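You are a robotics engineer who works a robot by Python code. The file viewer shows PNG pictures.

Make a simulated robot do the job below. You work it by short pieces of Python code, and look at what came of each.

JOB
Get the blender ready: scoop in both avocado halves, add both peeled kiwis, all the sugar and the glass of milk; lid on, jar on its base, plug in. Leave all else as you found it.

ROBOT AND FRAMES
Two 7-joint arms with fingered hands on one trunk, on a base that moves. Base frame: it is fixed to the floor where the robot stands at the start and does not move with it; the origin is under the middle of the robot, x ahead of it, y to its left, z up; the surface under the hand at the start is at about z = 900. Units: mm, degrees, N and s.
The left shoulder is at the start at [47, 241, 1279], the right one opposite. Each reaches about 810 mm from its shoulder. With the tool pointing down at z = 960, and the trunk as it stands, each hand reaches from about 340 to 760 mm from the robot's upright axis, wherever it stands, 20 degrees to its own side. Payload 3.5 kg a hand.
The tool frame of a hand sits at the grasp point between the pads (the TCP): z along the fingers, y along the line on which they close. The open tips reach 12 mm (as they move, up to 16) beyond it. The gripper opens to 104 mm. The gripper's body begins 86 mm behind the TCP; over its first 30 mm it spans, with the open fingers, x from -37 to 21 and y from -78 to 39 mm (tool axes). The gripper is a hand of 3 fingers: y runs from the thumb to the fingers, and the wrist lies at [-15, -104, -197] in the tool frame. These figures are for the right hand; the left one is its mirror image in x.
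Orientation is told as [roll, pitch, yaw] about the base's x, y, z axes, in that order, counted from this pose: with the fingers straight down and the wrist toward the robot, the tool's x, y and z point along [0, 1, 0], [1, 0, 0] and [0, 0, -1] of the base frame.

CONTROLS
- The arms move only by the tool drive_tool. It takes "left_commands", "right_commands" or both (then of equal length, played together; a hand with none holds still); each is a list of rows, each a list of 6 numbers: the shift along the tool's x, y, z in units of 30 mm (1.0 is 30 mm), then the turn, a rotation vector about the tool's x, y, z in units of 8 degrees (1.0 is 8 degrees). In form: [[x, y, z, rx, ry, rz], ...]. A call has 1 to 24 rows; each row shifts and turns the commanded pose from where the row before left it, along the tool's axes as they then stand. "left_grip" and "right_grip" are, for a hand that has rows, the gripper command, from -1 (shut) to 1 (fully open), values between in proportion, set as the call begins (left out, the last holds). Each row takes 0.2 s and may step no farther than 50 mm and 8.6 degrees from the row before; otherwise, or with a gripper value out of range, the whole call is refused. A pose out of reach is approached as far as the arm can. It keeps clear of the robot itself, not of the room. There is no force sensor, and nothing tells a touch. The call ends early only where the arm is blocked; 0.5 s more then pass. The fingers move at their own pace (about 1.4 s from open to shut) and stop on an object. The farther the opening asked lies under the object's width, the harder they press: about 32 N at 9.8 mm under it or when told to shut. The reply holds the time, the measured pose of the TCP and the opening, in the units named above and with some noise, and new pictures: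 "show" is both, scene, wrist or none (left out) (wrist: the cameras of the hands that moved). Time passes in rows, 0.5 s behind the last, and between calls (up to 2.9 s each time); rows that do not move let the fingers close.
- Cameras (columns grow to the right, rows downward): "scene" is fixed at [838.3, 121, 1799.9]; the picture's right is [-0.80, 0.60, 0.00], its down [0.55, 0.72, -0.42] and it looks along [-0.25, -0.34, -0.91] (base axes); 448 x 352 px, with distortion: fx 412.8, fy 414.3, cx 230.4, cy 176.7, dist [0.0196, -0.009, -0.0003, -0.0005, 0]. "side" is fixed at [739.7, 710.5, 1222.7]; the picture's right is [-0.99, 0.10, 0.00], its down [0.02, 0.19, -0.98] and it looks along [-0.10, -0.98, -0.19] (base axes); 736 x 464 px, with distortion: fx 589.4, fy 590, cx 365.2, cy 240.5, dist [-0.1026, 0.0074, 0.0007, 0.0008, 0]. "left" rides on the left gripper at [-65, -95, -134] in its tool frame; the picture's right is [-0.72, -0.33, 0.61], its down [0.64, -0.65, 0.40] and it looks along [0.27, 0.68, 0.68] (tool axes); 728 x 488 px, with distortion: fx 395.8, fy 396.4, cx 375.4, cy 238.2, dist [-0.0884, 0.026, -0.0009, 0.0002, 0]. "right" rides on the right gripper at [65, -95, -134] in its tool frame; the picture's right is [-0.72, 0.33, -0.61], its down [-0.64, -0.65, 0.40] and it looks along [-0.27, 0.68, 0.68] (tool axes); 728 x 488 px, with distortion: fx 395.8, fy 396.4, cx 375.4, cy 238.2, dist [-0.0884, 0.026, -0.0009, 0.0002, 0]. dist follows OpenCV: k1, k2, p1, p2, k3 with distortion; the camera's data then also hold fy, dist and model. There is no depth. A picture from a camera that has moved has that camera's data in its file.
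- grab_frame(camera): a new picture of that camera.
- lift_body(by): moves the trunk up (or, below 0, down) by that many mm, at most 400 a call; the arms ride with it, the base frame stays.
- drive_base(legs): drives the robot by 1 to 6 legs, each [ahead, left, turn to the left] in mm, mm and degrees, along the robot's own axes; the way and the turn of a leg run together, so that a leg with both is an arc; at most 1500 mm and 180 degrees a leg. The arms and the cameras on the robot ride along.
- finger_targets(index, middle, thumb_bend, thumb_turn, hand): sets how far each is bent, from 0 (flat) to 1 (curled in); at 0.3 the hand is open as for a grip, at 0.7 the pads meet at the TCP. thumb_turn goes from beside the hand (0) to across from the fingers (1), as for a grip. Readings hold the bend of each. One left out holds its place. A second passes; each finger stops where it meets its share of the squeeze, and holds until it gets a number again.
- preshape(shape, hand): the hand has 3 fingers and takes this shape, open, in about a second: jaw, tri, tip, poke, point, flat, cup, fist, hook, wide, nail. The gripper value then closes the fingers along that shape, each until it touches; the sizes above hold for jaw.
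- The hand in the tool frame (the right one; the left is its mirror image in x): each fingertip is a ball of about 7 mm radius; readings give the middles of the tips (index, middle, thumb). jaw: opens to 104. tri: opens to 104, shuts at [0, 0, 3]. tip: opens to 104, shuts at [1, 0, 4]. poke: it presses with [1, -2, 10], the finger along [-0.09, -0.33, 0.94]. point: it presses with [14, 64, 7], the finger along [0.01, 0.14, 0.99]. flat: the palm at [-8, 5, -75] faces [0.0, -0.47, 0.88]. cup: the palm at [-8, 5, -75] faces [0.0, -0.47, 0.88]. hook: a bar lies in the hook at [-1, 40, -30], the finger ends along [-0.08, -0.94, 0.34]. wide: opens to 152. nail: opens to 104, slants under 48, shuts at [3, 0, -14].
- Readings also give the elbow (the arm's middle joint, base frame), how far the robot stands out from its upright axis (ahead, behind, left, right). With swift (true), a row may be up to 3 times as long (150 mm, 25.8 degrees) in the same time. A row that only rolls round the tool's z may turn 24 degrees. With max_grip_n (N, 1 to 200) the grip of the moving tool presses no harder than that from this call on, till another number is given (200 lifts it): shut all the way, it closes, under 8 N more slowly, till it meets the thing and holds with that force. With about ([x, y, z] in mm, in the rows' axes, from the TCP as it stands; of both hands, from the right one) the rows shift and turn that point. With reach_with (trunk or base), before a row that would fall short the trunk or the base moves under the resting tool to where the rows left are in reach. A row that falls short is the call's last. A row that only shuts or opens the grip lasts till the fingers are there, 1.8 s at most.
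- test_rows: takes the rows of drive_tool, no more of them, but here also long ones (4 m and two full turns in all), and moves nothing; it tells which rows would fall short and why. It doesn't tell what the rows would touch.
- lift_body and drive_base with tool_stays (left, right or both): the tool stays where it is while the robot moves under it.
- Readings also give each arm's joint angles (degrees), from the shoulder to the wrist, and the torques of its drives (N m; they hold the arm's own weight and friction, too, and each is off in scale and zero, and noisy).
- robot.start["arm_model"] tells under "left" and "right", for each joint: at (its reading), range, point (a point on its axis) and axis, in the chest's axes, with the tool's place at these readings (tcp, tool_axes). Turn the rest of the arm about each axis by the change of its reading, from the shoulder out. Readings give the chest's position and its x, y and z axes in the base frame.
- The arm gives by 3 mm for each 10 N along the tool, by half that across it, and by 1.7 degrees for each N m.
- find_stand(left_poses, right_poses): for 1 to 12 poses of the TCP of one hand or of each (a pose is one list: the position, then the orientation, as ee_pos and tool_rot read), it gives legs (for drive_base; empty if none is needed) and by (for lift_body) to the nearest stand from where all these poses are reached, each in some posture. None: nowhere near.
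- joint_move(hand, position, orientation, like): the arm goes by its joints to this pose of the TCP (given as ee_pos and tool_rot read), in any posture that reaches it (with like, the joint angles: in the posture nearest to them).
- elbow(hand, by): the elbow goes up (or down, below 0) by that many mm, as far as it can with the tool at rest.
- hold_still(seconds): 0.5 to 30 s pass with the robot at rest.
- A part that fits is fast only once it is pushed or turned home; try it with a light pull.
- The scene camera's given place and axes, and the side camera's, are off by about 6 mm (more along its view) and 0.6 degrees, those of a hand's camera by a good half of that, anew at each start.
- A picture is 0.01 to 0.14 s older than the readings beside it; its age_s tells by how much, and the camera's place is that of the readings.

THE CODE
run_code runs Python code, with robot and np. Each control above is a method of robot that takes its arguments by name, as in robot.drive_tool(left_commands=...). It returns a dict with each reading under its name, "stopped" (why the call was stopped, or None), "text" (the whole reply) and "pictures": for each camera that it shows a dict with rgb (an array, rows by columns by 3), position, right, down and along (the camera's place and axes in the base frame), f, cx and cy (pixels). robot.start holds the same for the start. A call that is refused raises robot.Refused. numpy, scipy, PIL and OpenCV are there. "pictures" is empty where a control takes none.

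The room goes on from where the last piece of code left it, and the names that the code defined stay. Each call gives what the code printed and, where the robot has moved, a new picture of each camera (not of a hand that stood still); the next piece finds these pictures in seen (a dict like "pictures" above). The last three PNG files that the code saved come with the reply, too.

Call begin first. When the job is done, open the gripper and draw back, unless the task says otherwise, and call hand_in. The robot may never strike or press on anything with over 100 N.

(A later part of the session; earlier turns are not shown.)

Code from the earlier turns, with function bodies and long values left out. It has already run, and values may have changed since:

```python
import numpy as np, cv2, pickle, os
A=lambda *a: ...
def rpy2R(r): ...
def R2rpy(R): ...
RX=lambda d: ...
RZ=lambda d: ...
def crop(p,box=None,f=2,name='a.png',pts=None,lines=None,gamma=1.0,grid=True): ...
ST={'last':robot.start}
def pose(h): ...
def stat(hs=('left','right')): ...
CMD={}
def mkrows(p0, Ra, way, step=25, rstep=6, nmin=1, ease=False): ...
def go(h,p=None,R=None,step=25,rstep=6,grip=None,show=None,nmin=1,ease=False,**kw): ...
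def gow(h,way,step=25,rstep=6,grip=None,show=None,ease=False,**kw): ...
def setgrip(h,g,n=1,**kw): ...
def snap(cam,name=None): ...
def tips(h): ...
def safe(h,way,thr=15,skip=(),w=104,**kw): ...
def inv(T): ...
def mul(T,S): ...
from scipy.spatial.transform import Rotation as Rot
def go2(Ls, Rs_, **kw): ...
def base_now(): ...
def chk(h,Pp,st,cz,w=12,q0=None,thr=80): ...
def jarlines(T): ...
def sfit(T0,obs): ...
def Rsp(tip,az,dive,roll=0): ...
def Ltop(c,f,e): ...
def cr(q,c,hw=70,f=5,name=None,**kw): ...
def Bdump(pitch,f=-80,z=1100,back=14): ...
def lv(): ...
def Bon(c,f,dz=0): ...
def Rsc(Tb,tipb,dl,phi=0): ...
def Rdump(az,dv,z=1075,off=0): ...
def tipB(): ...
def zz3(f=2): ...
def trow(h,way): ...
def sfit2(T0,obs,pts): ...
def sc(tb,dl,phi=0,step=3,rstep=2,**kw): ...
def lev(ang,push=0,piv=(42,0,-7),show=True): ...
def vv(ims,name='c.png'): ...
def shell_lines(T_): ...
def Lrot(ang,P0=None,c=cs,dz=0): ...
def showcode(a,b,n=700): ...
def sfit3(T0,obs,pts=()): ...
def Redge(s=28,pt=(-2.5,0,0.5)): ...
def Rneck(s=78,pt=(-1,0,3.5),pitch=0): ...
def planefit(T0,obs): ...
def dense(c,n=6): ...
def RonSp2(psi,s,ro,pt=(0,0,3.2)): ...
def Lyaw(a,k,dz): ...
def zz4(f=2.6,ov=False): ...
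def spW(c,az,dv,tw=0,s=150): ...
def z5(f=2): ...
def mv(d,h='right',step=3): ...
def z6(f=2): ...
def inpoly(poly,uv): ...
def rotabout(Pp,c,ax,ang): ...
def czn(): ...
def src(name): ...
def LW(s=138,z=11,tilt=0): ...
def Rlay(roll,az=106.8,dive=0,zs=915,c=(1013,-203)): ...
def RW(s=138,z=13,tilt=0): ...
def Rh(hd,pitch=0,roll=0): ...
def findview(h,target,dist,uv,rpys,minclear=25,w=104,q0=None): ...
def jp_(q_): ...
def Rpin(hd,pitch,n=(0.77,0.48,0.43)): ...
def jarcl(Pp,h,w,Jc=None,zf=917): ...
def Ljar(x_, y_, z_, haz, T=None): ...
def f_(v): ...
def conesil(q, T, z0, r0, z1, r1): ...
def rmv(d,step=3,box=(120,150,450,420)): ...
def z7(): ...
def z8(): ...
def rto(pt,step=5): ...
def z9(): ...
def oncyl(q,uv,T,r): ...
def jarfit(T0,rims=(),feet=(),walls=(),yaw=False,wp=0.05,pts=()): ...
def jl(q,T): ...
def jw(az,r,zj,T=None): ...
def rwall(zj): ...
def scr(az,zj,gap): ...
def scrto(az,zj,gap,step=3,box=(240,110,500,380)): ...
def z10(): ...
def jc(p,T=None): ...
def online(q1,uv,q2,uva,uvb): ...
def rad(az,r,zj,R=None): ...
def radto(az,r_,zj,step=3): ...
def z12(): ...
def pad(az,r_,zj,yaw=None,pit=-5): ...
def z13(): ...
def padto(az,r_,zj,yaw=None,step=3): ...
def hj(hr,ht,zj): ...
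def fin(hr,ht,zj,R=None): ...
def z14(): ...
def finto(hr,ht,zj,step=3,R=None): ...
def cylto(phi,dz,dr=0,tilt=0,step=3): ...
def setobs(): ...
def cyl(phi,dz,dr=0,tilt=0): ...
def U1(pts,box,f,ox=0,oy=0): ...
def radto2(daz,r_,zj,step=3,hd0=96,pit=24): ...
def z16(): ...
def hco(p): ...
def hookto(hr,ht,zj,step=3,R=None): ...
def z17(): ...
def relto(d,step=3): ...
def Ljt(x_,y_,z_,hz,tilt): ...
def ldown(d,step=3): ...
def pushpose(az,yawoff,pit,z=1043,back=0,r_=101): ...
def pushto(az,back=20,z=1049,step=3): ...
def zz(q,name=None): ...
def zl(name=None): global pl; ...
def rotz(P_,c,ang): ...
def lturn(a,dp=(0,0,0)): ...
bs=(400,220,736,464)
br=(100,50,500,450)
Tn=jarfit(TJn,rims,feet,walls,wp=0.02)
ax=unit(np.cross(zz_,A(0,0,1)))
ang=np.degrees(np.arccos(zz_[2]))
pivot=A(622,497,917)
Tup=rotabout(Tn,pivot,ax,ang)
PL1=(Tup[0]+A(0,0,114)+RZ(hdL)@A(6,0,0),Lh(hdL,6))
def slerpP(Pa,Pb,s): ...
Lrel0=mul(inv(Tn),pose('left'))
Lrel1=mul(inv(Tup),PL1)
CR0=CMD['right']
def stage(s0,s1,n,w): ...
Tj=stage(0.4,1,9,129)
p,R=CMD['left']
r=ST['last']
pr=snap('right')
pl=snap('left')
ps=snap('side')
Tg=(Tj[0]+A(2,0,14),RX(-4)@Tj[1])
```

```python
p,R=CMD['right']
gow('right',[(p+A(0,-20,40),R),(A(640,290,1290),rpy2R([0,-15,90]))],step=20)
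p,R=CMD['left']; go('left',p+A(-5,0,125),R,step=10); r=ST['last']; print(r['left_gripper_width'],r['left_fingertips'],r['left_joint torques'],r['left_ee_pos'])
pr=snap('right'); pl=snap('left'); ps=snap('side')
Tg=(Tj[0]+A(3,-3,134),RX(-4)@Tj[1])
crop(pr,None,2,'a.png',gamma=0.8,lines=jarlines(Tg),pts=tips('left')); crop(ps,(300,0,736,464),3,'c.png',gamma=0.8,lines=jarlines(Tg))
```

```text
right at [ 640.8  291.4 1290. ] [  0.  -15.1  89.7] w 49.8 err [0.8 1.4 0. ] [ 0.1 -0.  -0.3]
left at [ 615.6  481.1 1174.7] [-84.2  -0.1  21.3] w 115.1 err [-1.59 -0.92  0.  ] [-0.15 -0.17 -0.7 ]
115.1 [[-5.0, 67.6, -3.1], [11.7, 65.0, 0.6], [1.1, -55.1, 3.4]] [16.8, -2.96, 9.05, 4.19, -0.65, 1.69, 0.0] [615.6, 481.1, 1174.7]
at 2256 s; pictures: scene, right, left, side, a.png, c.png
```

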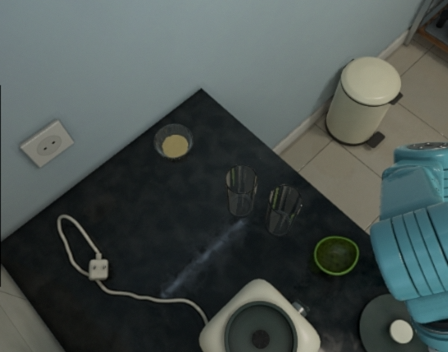

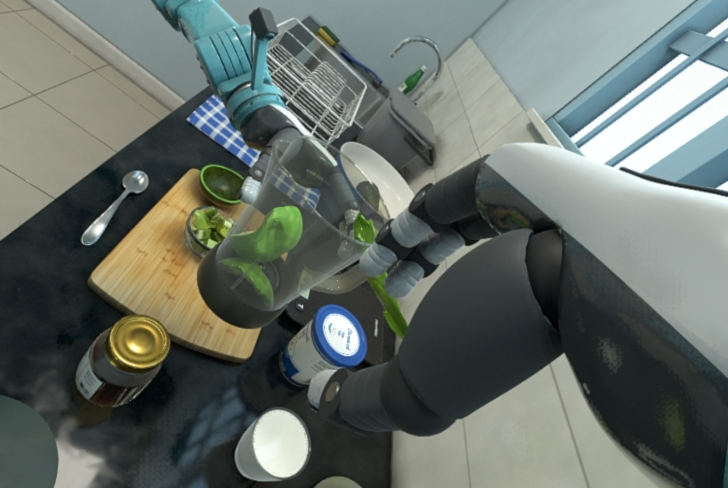

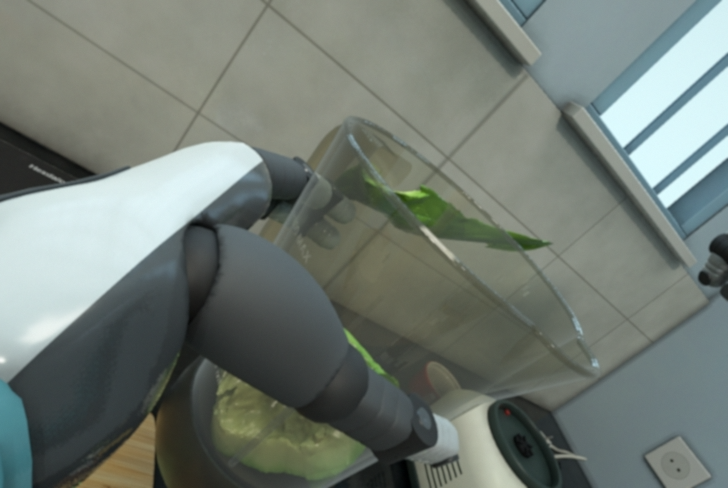

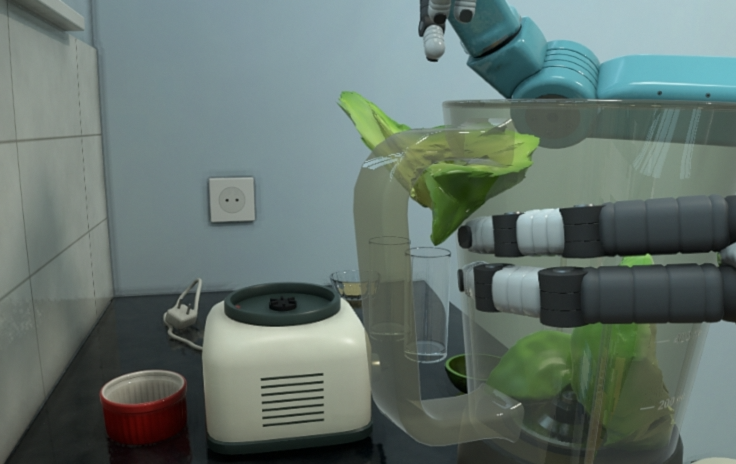

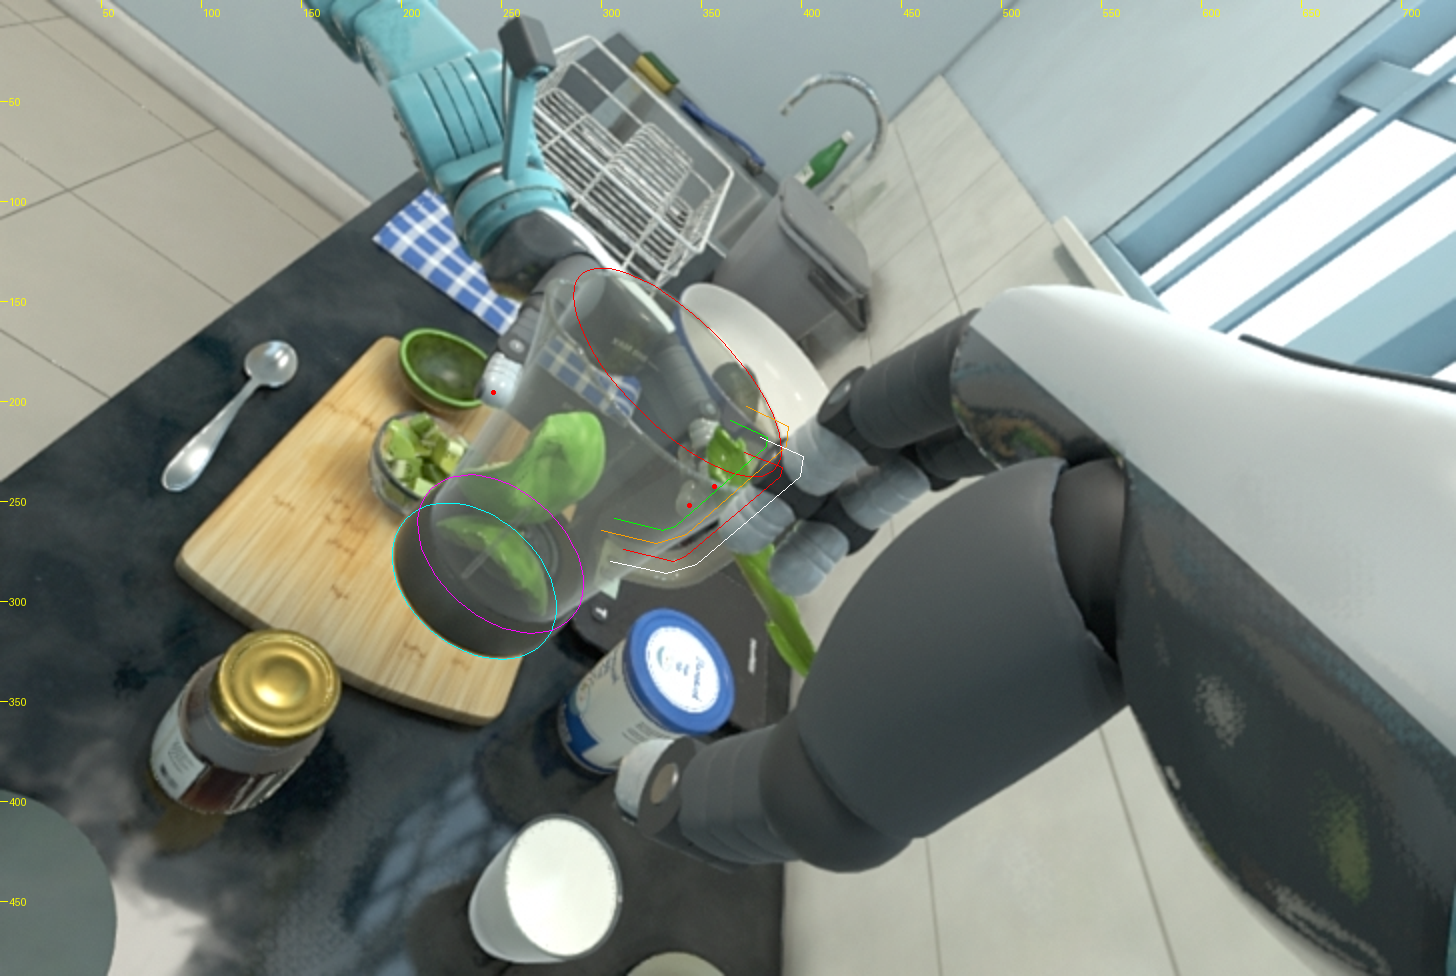

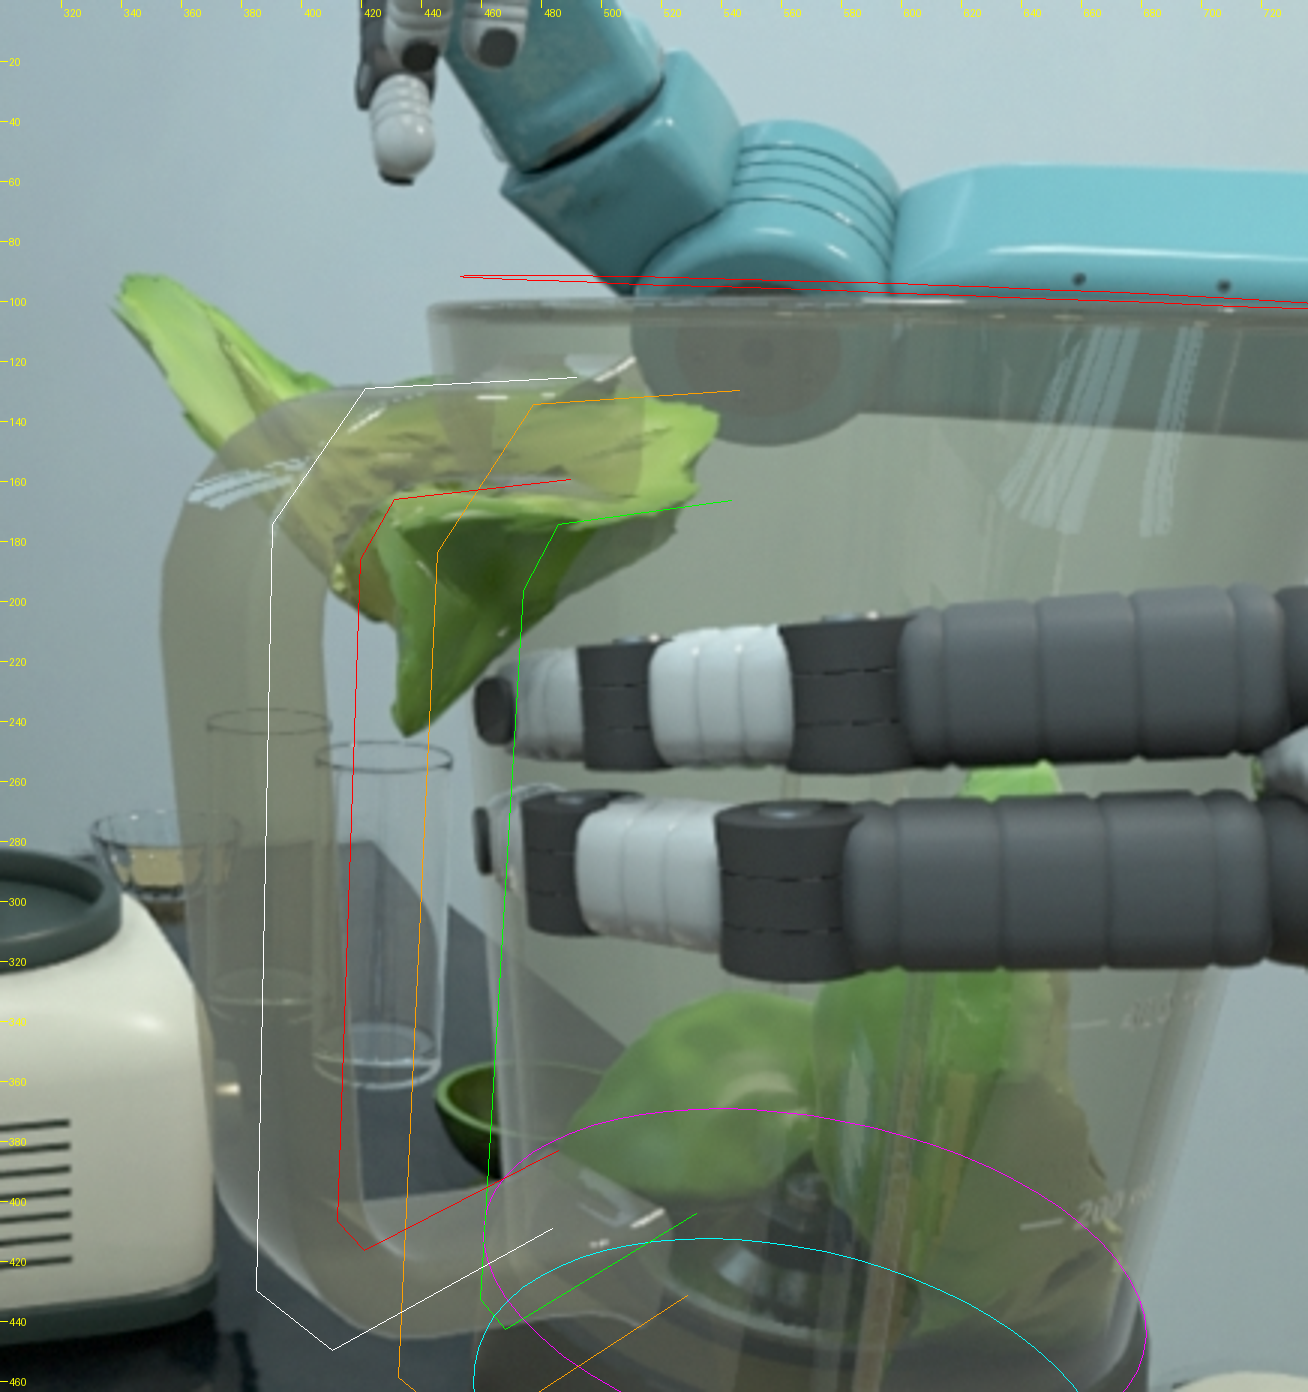

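```python
bs2=(300,0,736,464)
rims=[(ps,U1([(430,308),(600,303),(900,304),(1200,310)],bs2,3)),
      (pl,U1([(548,40),(620,68),(780,185),(890,275),(1030,410),(565,110),(640,220),(770,358),(900,470)],(130,100,640,488),2.5)),
      (pr,U1([(600,275),(680,315),(740,380),(600,385),(660,450)],(0,0),2))]
walls=[(ps,U1([(447,440),(480,900),(497,1100),(1225,1000),(1195,1130),(1160,1270)],bs2,3)),(pr,U1([(470,440),(590,600)],(0,0),2))]
feet=[(pr,U1([(395,560),(420,615),(470,650),(520,655)],(0,0),2)),(pl,U1([(160,790),(163,860)],(130,100,640,488),2.5))]
Tn=jarfit(Tg,rims,feet,walls,wp=0.02)
print(Tn[0],Tn[1][:,2])
Tn=(Tn[0],Tn[1]@RZ(-8)); JinL=mul(inv(pose('left')),Tn); print([jc(t) for t in tips('left')]); setobs()
crop(ps,bs2,2.5,'c.png',gamma=0.8,lines=jarlines(Tn))
tg=hj(62,-5,145); print(tg)
vw=findview('right',tg,[150,190],(250,200),[(r_,p_,y_) for r_ in (-30,0,20) for p_ in (20,0,-20,-45) for y_ in (40,70,100)],minclear=25,w=50,q0=A([70,20,-70,80,30,-60,0]))
```

```text
[ 1.2 -2.7 -0.1  0.6  2.2] rms 7.55
[ 617.8   475.12 1055.61] [0.04 0.06 1.  ]
['az 25 r 61 zj 128 (wall 57)', 'az 24 r 59 zj 111 (wall 55)', 'az -157 r 62 zj 114 (wall 55)']
[ 680.45  507.87 1196.67]
0 [ 736.  459. 1194.] (0, -45, 70) 190 [65, 48, -40, 83, 112, -41, -43] 27 71 -7
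at 2256 s; pictures: c.png
```

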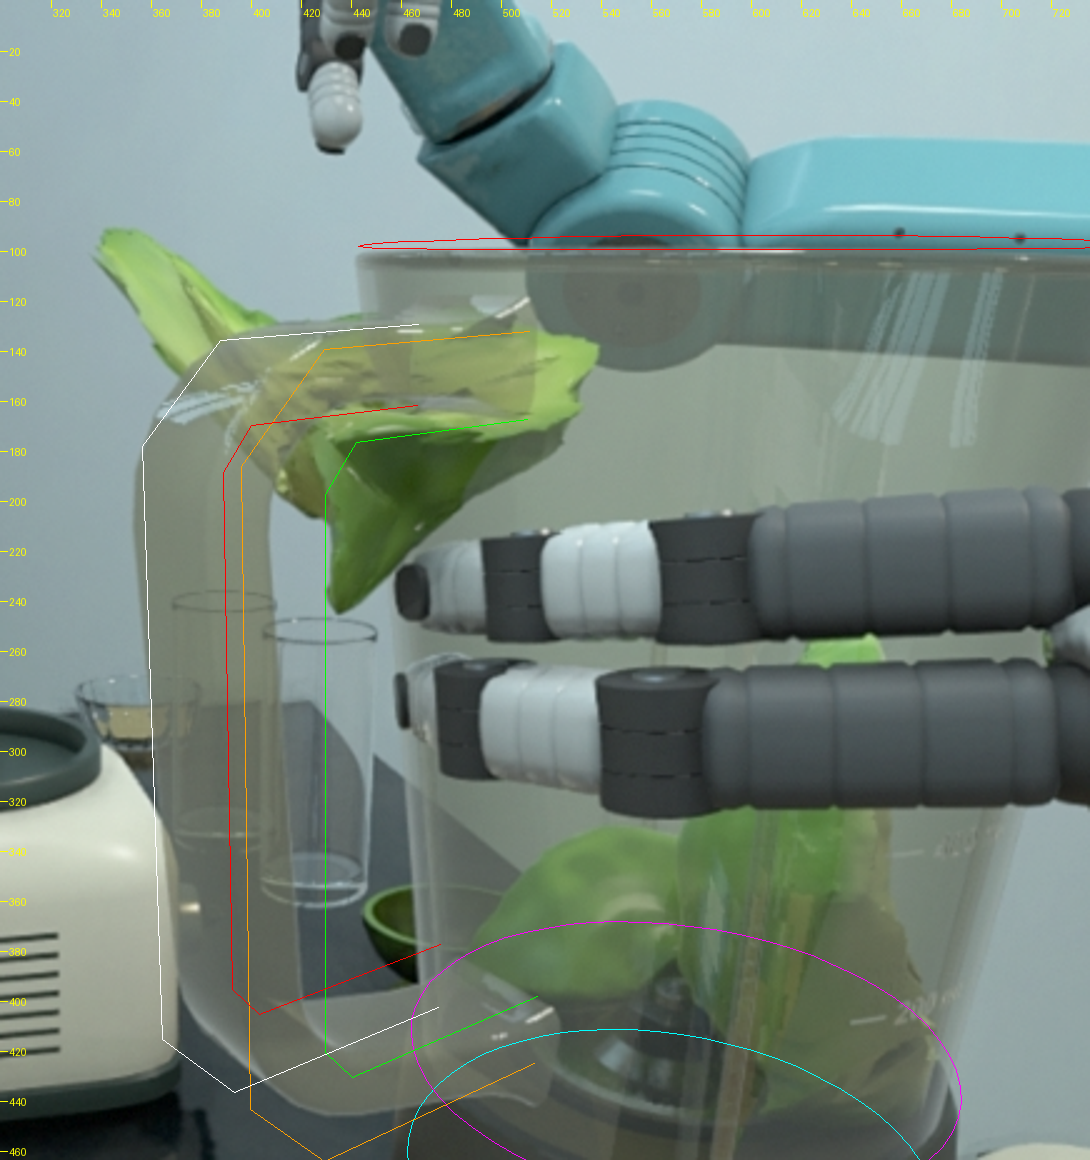

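```python
V=[(ps,mul(pose('left'),JinL))]
go('right',A(640,200,1330),CMD['right'][1],step=20)
def jarto(x_,y_,z_,haz,step=10):
    P_=Ljar(x_,y_,z_,haz); t_=trow('left',mkrows(*CMD['left'],[P_],40,8))
    assert 'every row' in t_,t_
    go('left',*P_,step=step,rstep=4); setobs()
for haz,(x_,y_) in ((70,(660,480)),(112,(690,480))):
    P_=Ljar(x_,y_,1065,haz); print(haz,P_[0].round(),R2rpy(P_[1]).round(),chk('left',P_,base_now(),czn(),w=115,thr=30))
    jarto(x_,y_,1065,haz); V.append((snap('side'),mul(pose('left'),JinL)))
stat('left')
crop(V[1][0],(260,0,620,330),4,'a.png',gamma=0.8,lines=jarlines(V[1][1])[:1]); crop(V[2][0],(200,0,600,330),4,'b.png',gamma=0.8,lines=jarlines(V[2][1])[:1])
```

```text
right at [ 640.4  201.4 1330.9] [  0.  -15.1  89.7] w 49.8 err [0.4 1.4 0.9] [ 0.1 -0.  -0.3]
70 [ 656.  475. 1184.] [-82.  -3.  64.] ([56, -13, -63, 89, -32, -75, 143], 0.0, {'jar': (-42, 'hand5'), 'jarh': (-7, 'hand8')})
left at [ 653.4  473.9 1185.5] [-82.1  -3.1  63. ] w 114.1 err [-2.39 -0.8   1.44] [-0.34 -0.14 -0.66]
112 [ 690.  473. 1184.] [-82.  -3. 106.] ([81, -21, -86, 66, -12, -104, 170], 70.9, {'jar': (-51, 'hand5'), 'jarh': (9, 'hand8')})
Traceback (most recent call last):
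  File "code589", line 9, in <module>
    jarto(x_,y_,1065,haz); V.append((snap('side'),mul(pose('left'),JinL)))
    ~~~~~^^^^^^^^^^^^^^^^
  File "code589", line 5, in jarto
    assert 'every row' in t_,t_
           ^^^^^^^^^^^^^^^^^
AssertionError: left hand would fall short: row 4, 5, 6 (row 4: joint 2, 7 at its end (1 is at the shoulder); short by 6.0 mm and 7.0 degrees; no clear posture reaches the last pose from here; it does with the base 0.0 mm ahead and -100.0 to the left; it does with the tool turned by [-4.0, 1.0, -30.0] degrees about the base axes; with reach_with the robot looks for a place from which the rows are in reach)
left fingertips at the last pose, as now bent (base frame): [[669.0, 536.0, 1194.0], [671.0, 536.0, 1176.0], [705.0, 420.0, 1182.0]]
at 2262 s; pictures: scene, right, left, side
```

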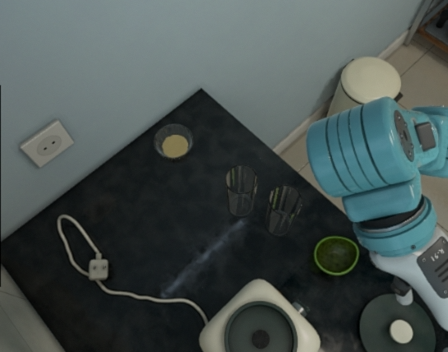

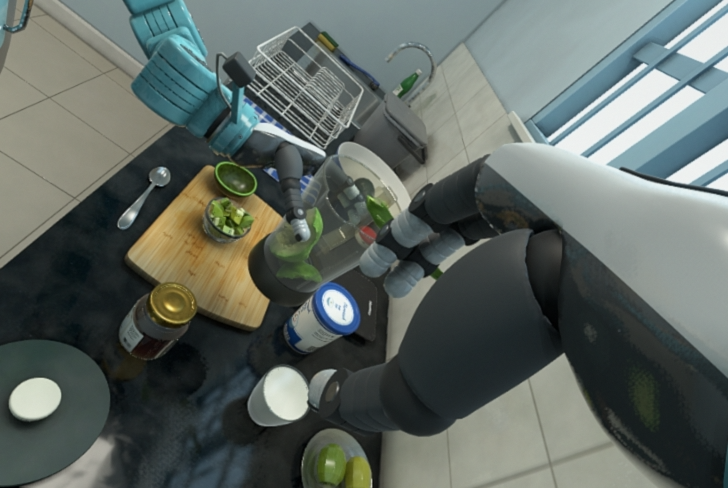

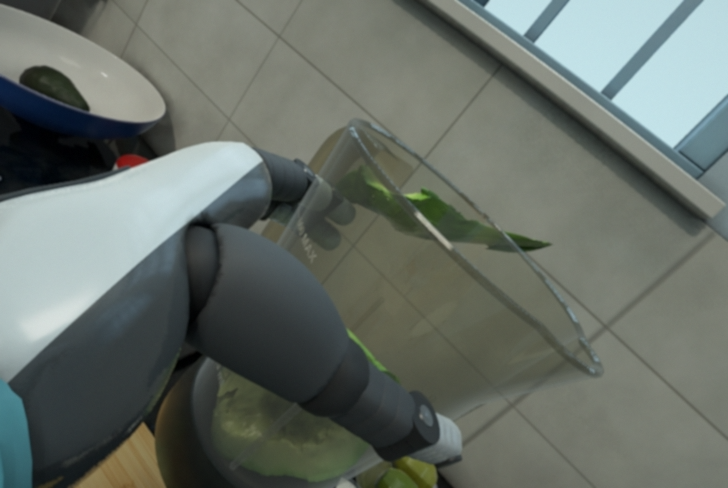

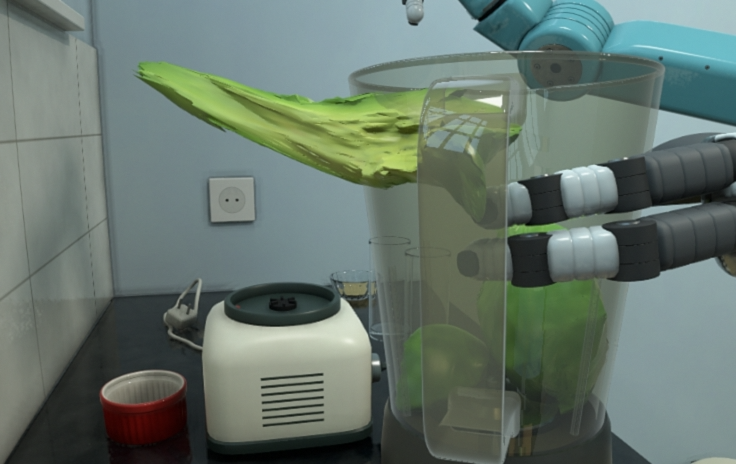

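```python
crop(V[1][0],(320,40,580,260),6,'a.png',gamma=0.8,lines=jarlines(V[1][1]))
crop(V[1][0],(120,30,680,300),3,'b.png',gamma=0.8)
```

```text
at 2262 s; pictures: a.png, b.png
```

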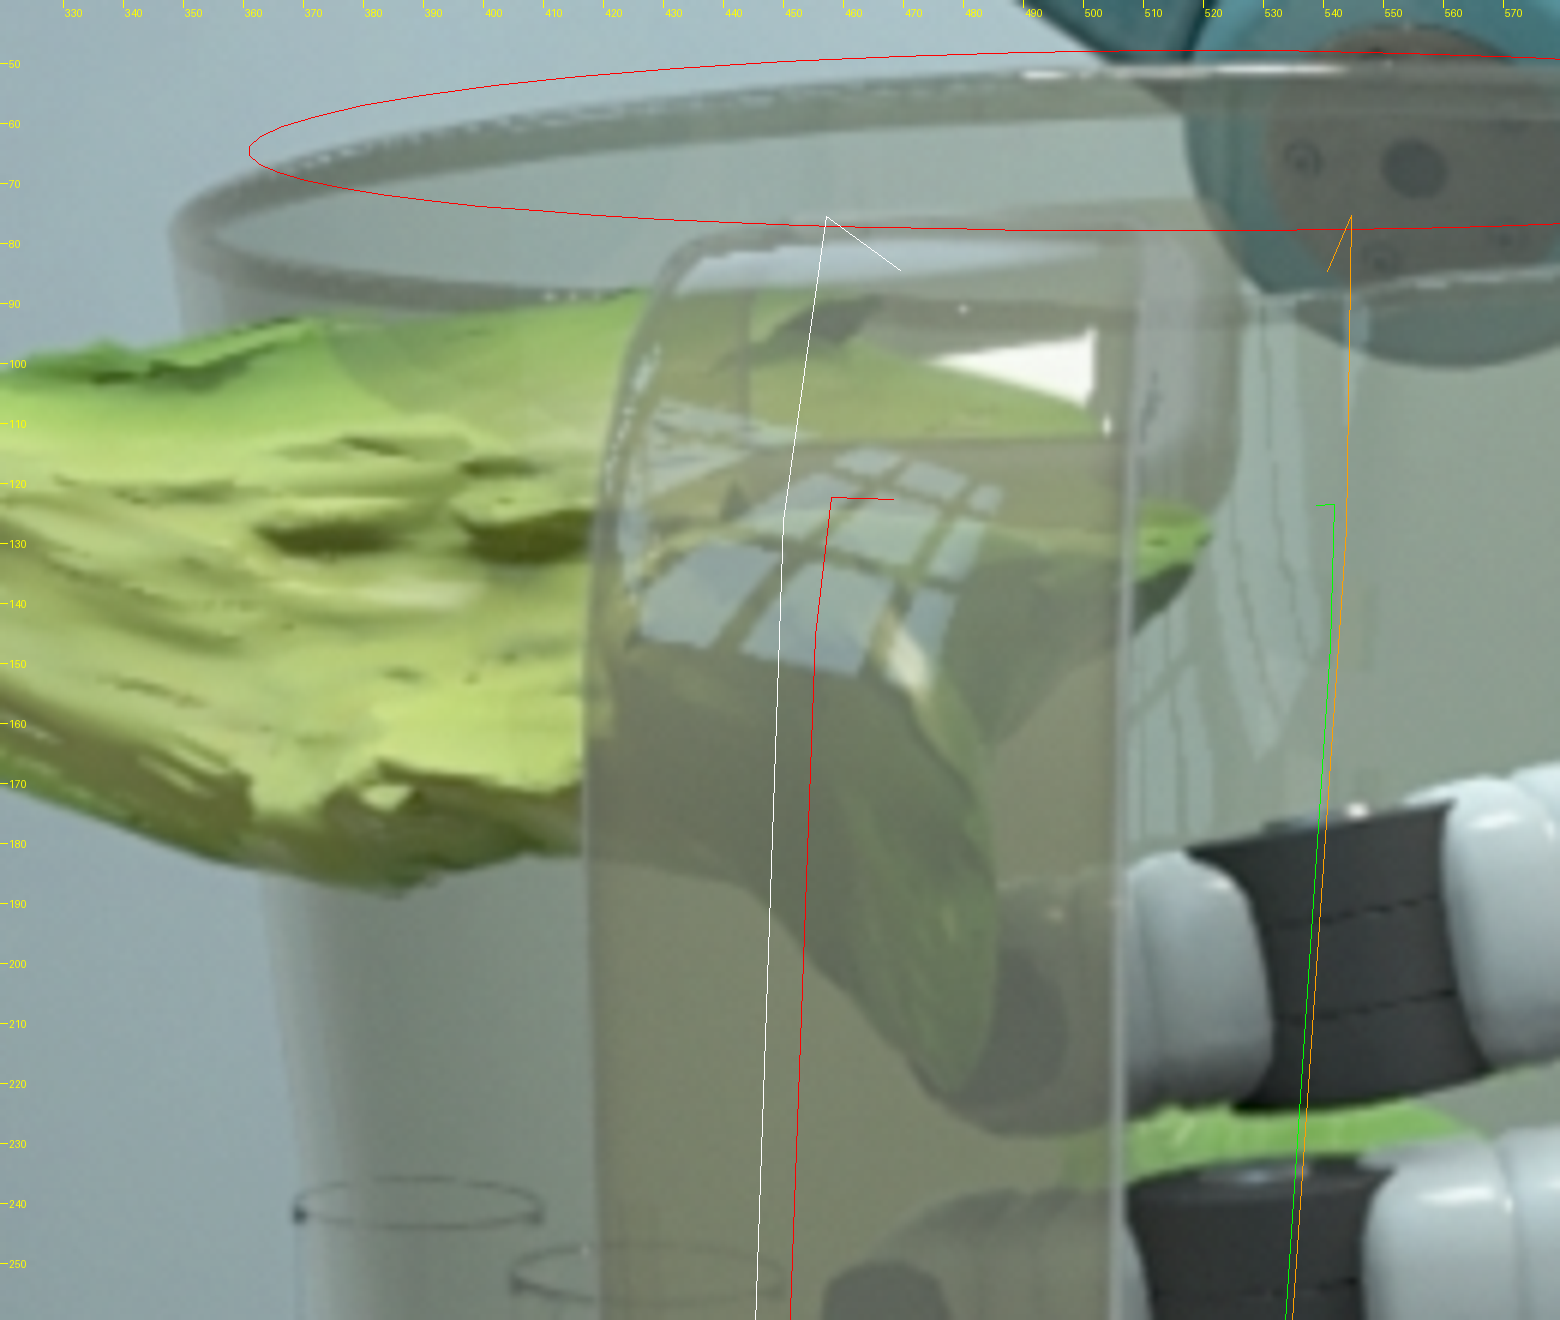

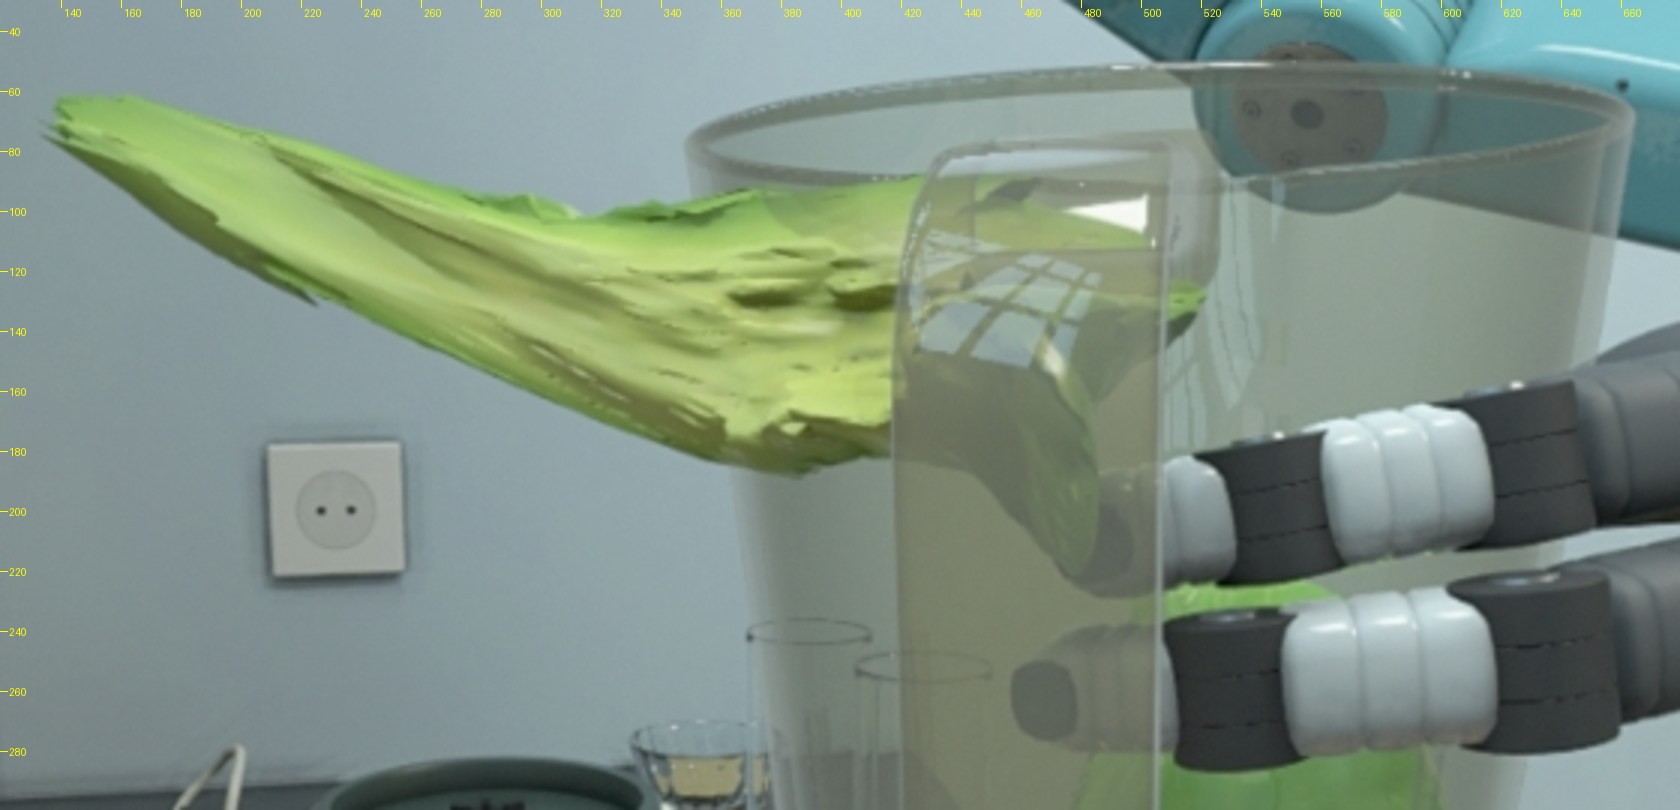

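```python
print(hj(101,0,100), R2rpy(mul(pose('left'),JinL)[1]))
jarto(580,480,1040,15)
tg=hj(58,-8,150); print(tg)
vw=findview('right',tg,[170,210],(230,130),[(r_,p_,y_) for r_ in (-45,-30,-15) for p_ in (35,20,5) for y_ in (30,60,90)],minclear=25,w=50,q0=A([80,20,-60,80,50,-80,0]))
```

```text
[ 693.36  573.54 1165.94] [179.73  -0.25 -20.66]
left at [ 570.4  480.6 1160.9] [-81.8  -3.6   8.1] w 113.5 err [-2.85  0.19  1.84] [ 0.06 -0.25 -0.55]
[ 635.17  486.83 1192.13]
0 [ 686.  432. 1250.] (-45, 35, 30) 170 [113, 9, -86, 50, 62, -113, -7] 34 -34 -64
1 [ 671.  442. 1286.] (-45, 35, 30) 210 [119, 5, -92, 46, 70, -113, -8] 55 -34 -64
2 [ 689.  466. 1286.] (-45, 35, 60) 210 [110, 12, -70, 64, 54, -111, -28] 48 -4 -64
3 [ 692.  496. 1286.] (-45, 35, 90) 210 [107, 19, -65, 76, 62, -100, -48] 46 26 -64
4 [ 672.  424. 1252.] (-45, 20, 30) 170 [112, 21, -83, 77, 59, -113, 12] 44 -14 -54
5 [ 650.  430. 1285.] (-45, 20, 30) 210 [120, 19, -88, 77, 67, -113, 14] 55 -14 -54
6 [ 699.  451. 1252.] (-45, 20, 60) 170 [101, 25, -65, 85, 50, -103, -16] 33 16 -54
7 [ 676.  445. 1285.] (-45, 20, 60) 210 [104, 25, -63, 87, 53, -108, -15] 56 16 -54
8 [ 708.  488. 1252.] (-45, 20, 90) 170 [98, 29, -60, 86, 62, -89, -42] 26 46 -54
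9 [ 692.  471. 1285.] (-45, 20, 90) 210 [101, 30, -58, 89, 65, -93, -41] 51 46 -54
10 [ 659.  417. 1250.] (-45, 5, 30) 170 [110, 29, -81, 97, 51, -112, 26] 38 -3 -43
11 [ 629.  418. 1277.] (-45, 5, 30) 210 [119, 28, -86, 100, 61, -113, 31] 49 -3 -43
12 [ 691.  438. 1250.] (-45, 5, 60) 170 [95, 35, -60, 102, 46, -97, -5] 41 27 -43
13 [ 665.  425. 1277.] (-45, 5, 60) 210 [98, 36, -57, 106, 50, -103, -4] 57 27 -43
14 [ 708.  472. 1250.] (-45, 5, 90) 170 [91, 38, -53, 96, 64, -78, -36] 30 57 -43
15 [ 692.  448. 1277.] (-45, 5, 90) 210 [93, 41, -50, 99, 68, -82, -36] 54 57 -43
16 [ 682.  416. 1233.] (-30, 35, 30) 170 [112, 13, -82, 48, 69, -113, 0] 37 -27 -74
17 [ 672.  421. 1271.] (-30, 35, 30) 210 [118, 10, -89, 43, 76, -113, -2] 56 -27 -74
18 [ 711.  448. 1233.] (-30, 35, 60) 170 [106, 12, -68, 50, 58, -107, -28] 25 3 -74
19 [ 700.  448. 1271.] (-30, 35, 60) 210 [110, 10, -67, 47, 59, -110, -30] 45 3 -74
20 [ 711.  486. 1271.] (-30, 35, 90) 210 [109, 12, -65, 52, 65, -103, -53] 36 33 -74
21 [ 672.  410. 1233.] (-30, 20, 30) 170 [106, 26, -72, 77, 61, -113, 15] 42 0 -63
22 [ 654.  410. 1268.] (-30, 20, 30) 210 [114, 26, -78, 77, 69, -113, 17] 51 0 -63
23 [ 706.  439. 1233.] (-30, 20, 60) 170 [100, 25, -60, 75, 58, -103, -15] 29 30 -63
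24 [ 690.  430. 1268.] (-30, 20, 60) 210 [103, 25, -59, 75, 60, -108, -15] 52 30 -63
25 [ 711.  465. 1268.] (-30, 20, 90) 210 [103, 24, -57, 69, 70, -97, -45] 40 60 -63
26 [ 663.  405. 1230.] (-30, 5, 30) 170 [98, 33, -62, 97, 50, -113, 24] 36 10 -49
27 [ 638.  401. 1260.] (-30, 5, 30) 210 [108, 35, -70, 100, 60, -113, 30] 45 10 -49
28 [ 700.  430. 1230.] (-30, 5, 60) 170 [92, 35, -54, 93, 56, -95, -6] 35 40 -49
29 [ 680.  414. 1260.] (-30, 5, 60) 210 [95, 37, -52, 96, 60, -100, -6] 58 40 -49
30 [ 711.  446. 1260.] (-30, 5, 90) 210 [94, 35, -49, 81, 75, -88, -41] 44 70 -49
31 [ 673.  403. 1214.] (-15, 35, 30) 170 [109, 20, -77, 50, 75, -113, 8] 43 14 -82
32 [ 668.  402. 1254.] (-15, 35, 30) 210 [116, 18, -84, 45, 83, -113, 6] 53 14 -82
33 [ 710.  434. 1214.] (-15, 35, 60) 170 [106, 9, -65, 34, 62, -108, -29] 26 44 -82
34 [ 706.  430. 1254.] (-15, 35, 60) 210 [113, 4, -65, 22, 61, -108, -35] 43 44 -82
35 [ 669.  401. 1211.] (-15, 20, 30) 170 [98, 30, -60, 77, 63, -113, 20] 40 25 -68
36 [ 655.  394. 1248.] (-15, 20, 30) 210 [107, 32, -67, 77, 72, -113, 22] 49 25 -68
37 [ 707.  429. 1211.] (-15, 20, 60) 170 [98, 24, -56, 64, 65, -103, -15] 30 55 -68
38 [ 698.  417. 1248.] (-15, 20, 60) 210 [102, 25, -55, 63, 66, -107, -16] 49 55 -68
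39 [ 725.  458. 1248.] (-15, 20, 90) 210 [106, 16, -57, 42, 73, -101, -52] 34 85 -68
40 [ 665.  399. 1207.] (-15, 5, 30) 170 [88, 36, -50, 97, 54, -109, 27] 34 27 -53
41 [ 643.  388. 1238.] (-15, 5, 30) 210 [93, 38, -50, 100, 59, -113, 29] 45 27 -53
42 [ 705.  425. 1207.] (-15, 5, 60) 170 [89, 35, -49, 83, 65, -94, -7] 34 57 -53
43 [ 692.  405. 1238.] (-15, 5, 60) 210 [92, 37, -47, 85, 68, -98, -7] 56 57 -53
44 [ 725.  444. 1238.] (-15, 5, 90) 210 [97, 28, -49, 59, 81, -94, -46] 37 87 -53
at 2265 s; pictures: scene, left, side
```

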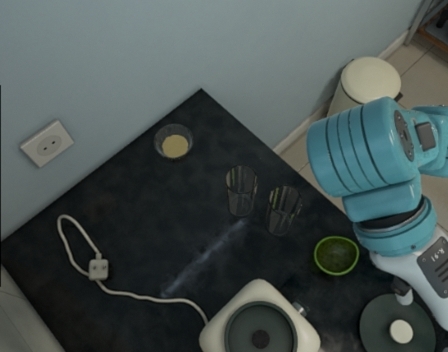

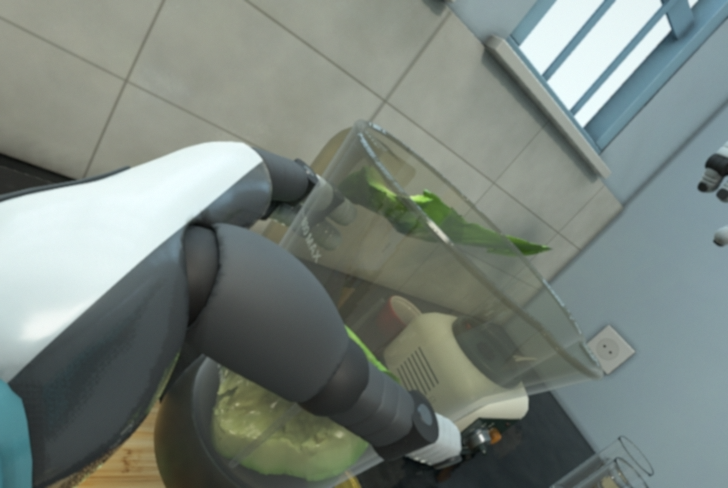

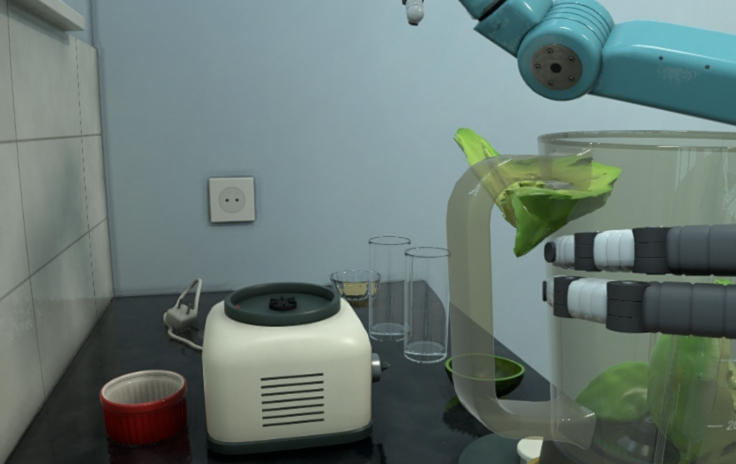

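```python
Pv=vw[19][0]
safe('right',[(Pv[0]+A(0,-60,40),Pv[1]),Pv],thr=10,w=50,step=20)
pr=snap('right'); ps=snap('side'); Tn=mul(pose('left'),JinL)
crop(pr,(60,0,400,330),4,'a.png',gamma=0.8,lines=jarlines(Tn)[:1]); crop(ps,(420,100,680,300),5,'b.png',gamma=0.8,lines=jarlines(Tn))
```

```text
right at [ 702.8  447.5 1271.9] [-29.6  34.9  59.7] w 49.8 err [ 2.65 -0.31  0.54] [ 0.25  0.23 -0.53]
at 2269 s; pictures: scene, right, left, side, a.png, b.png
```

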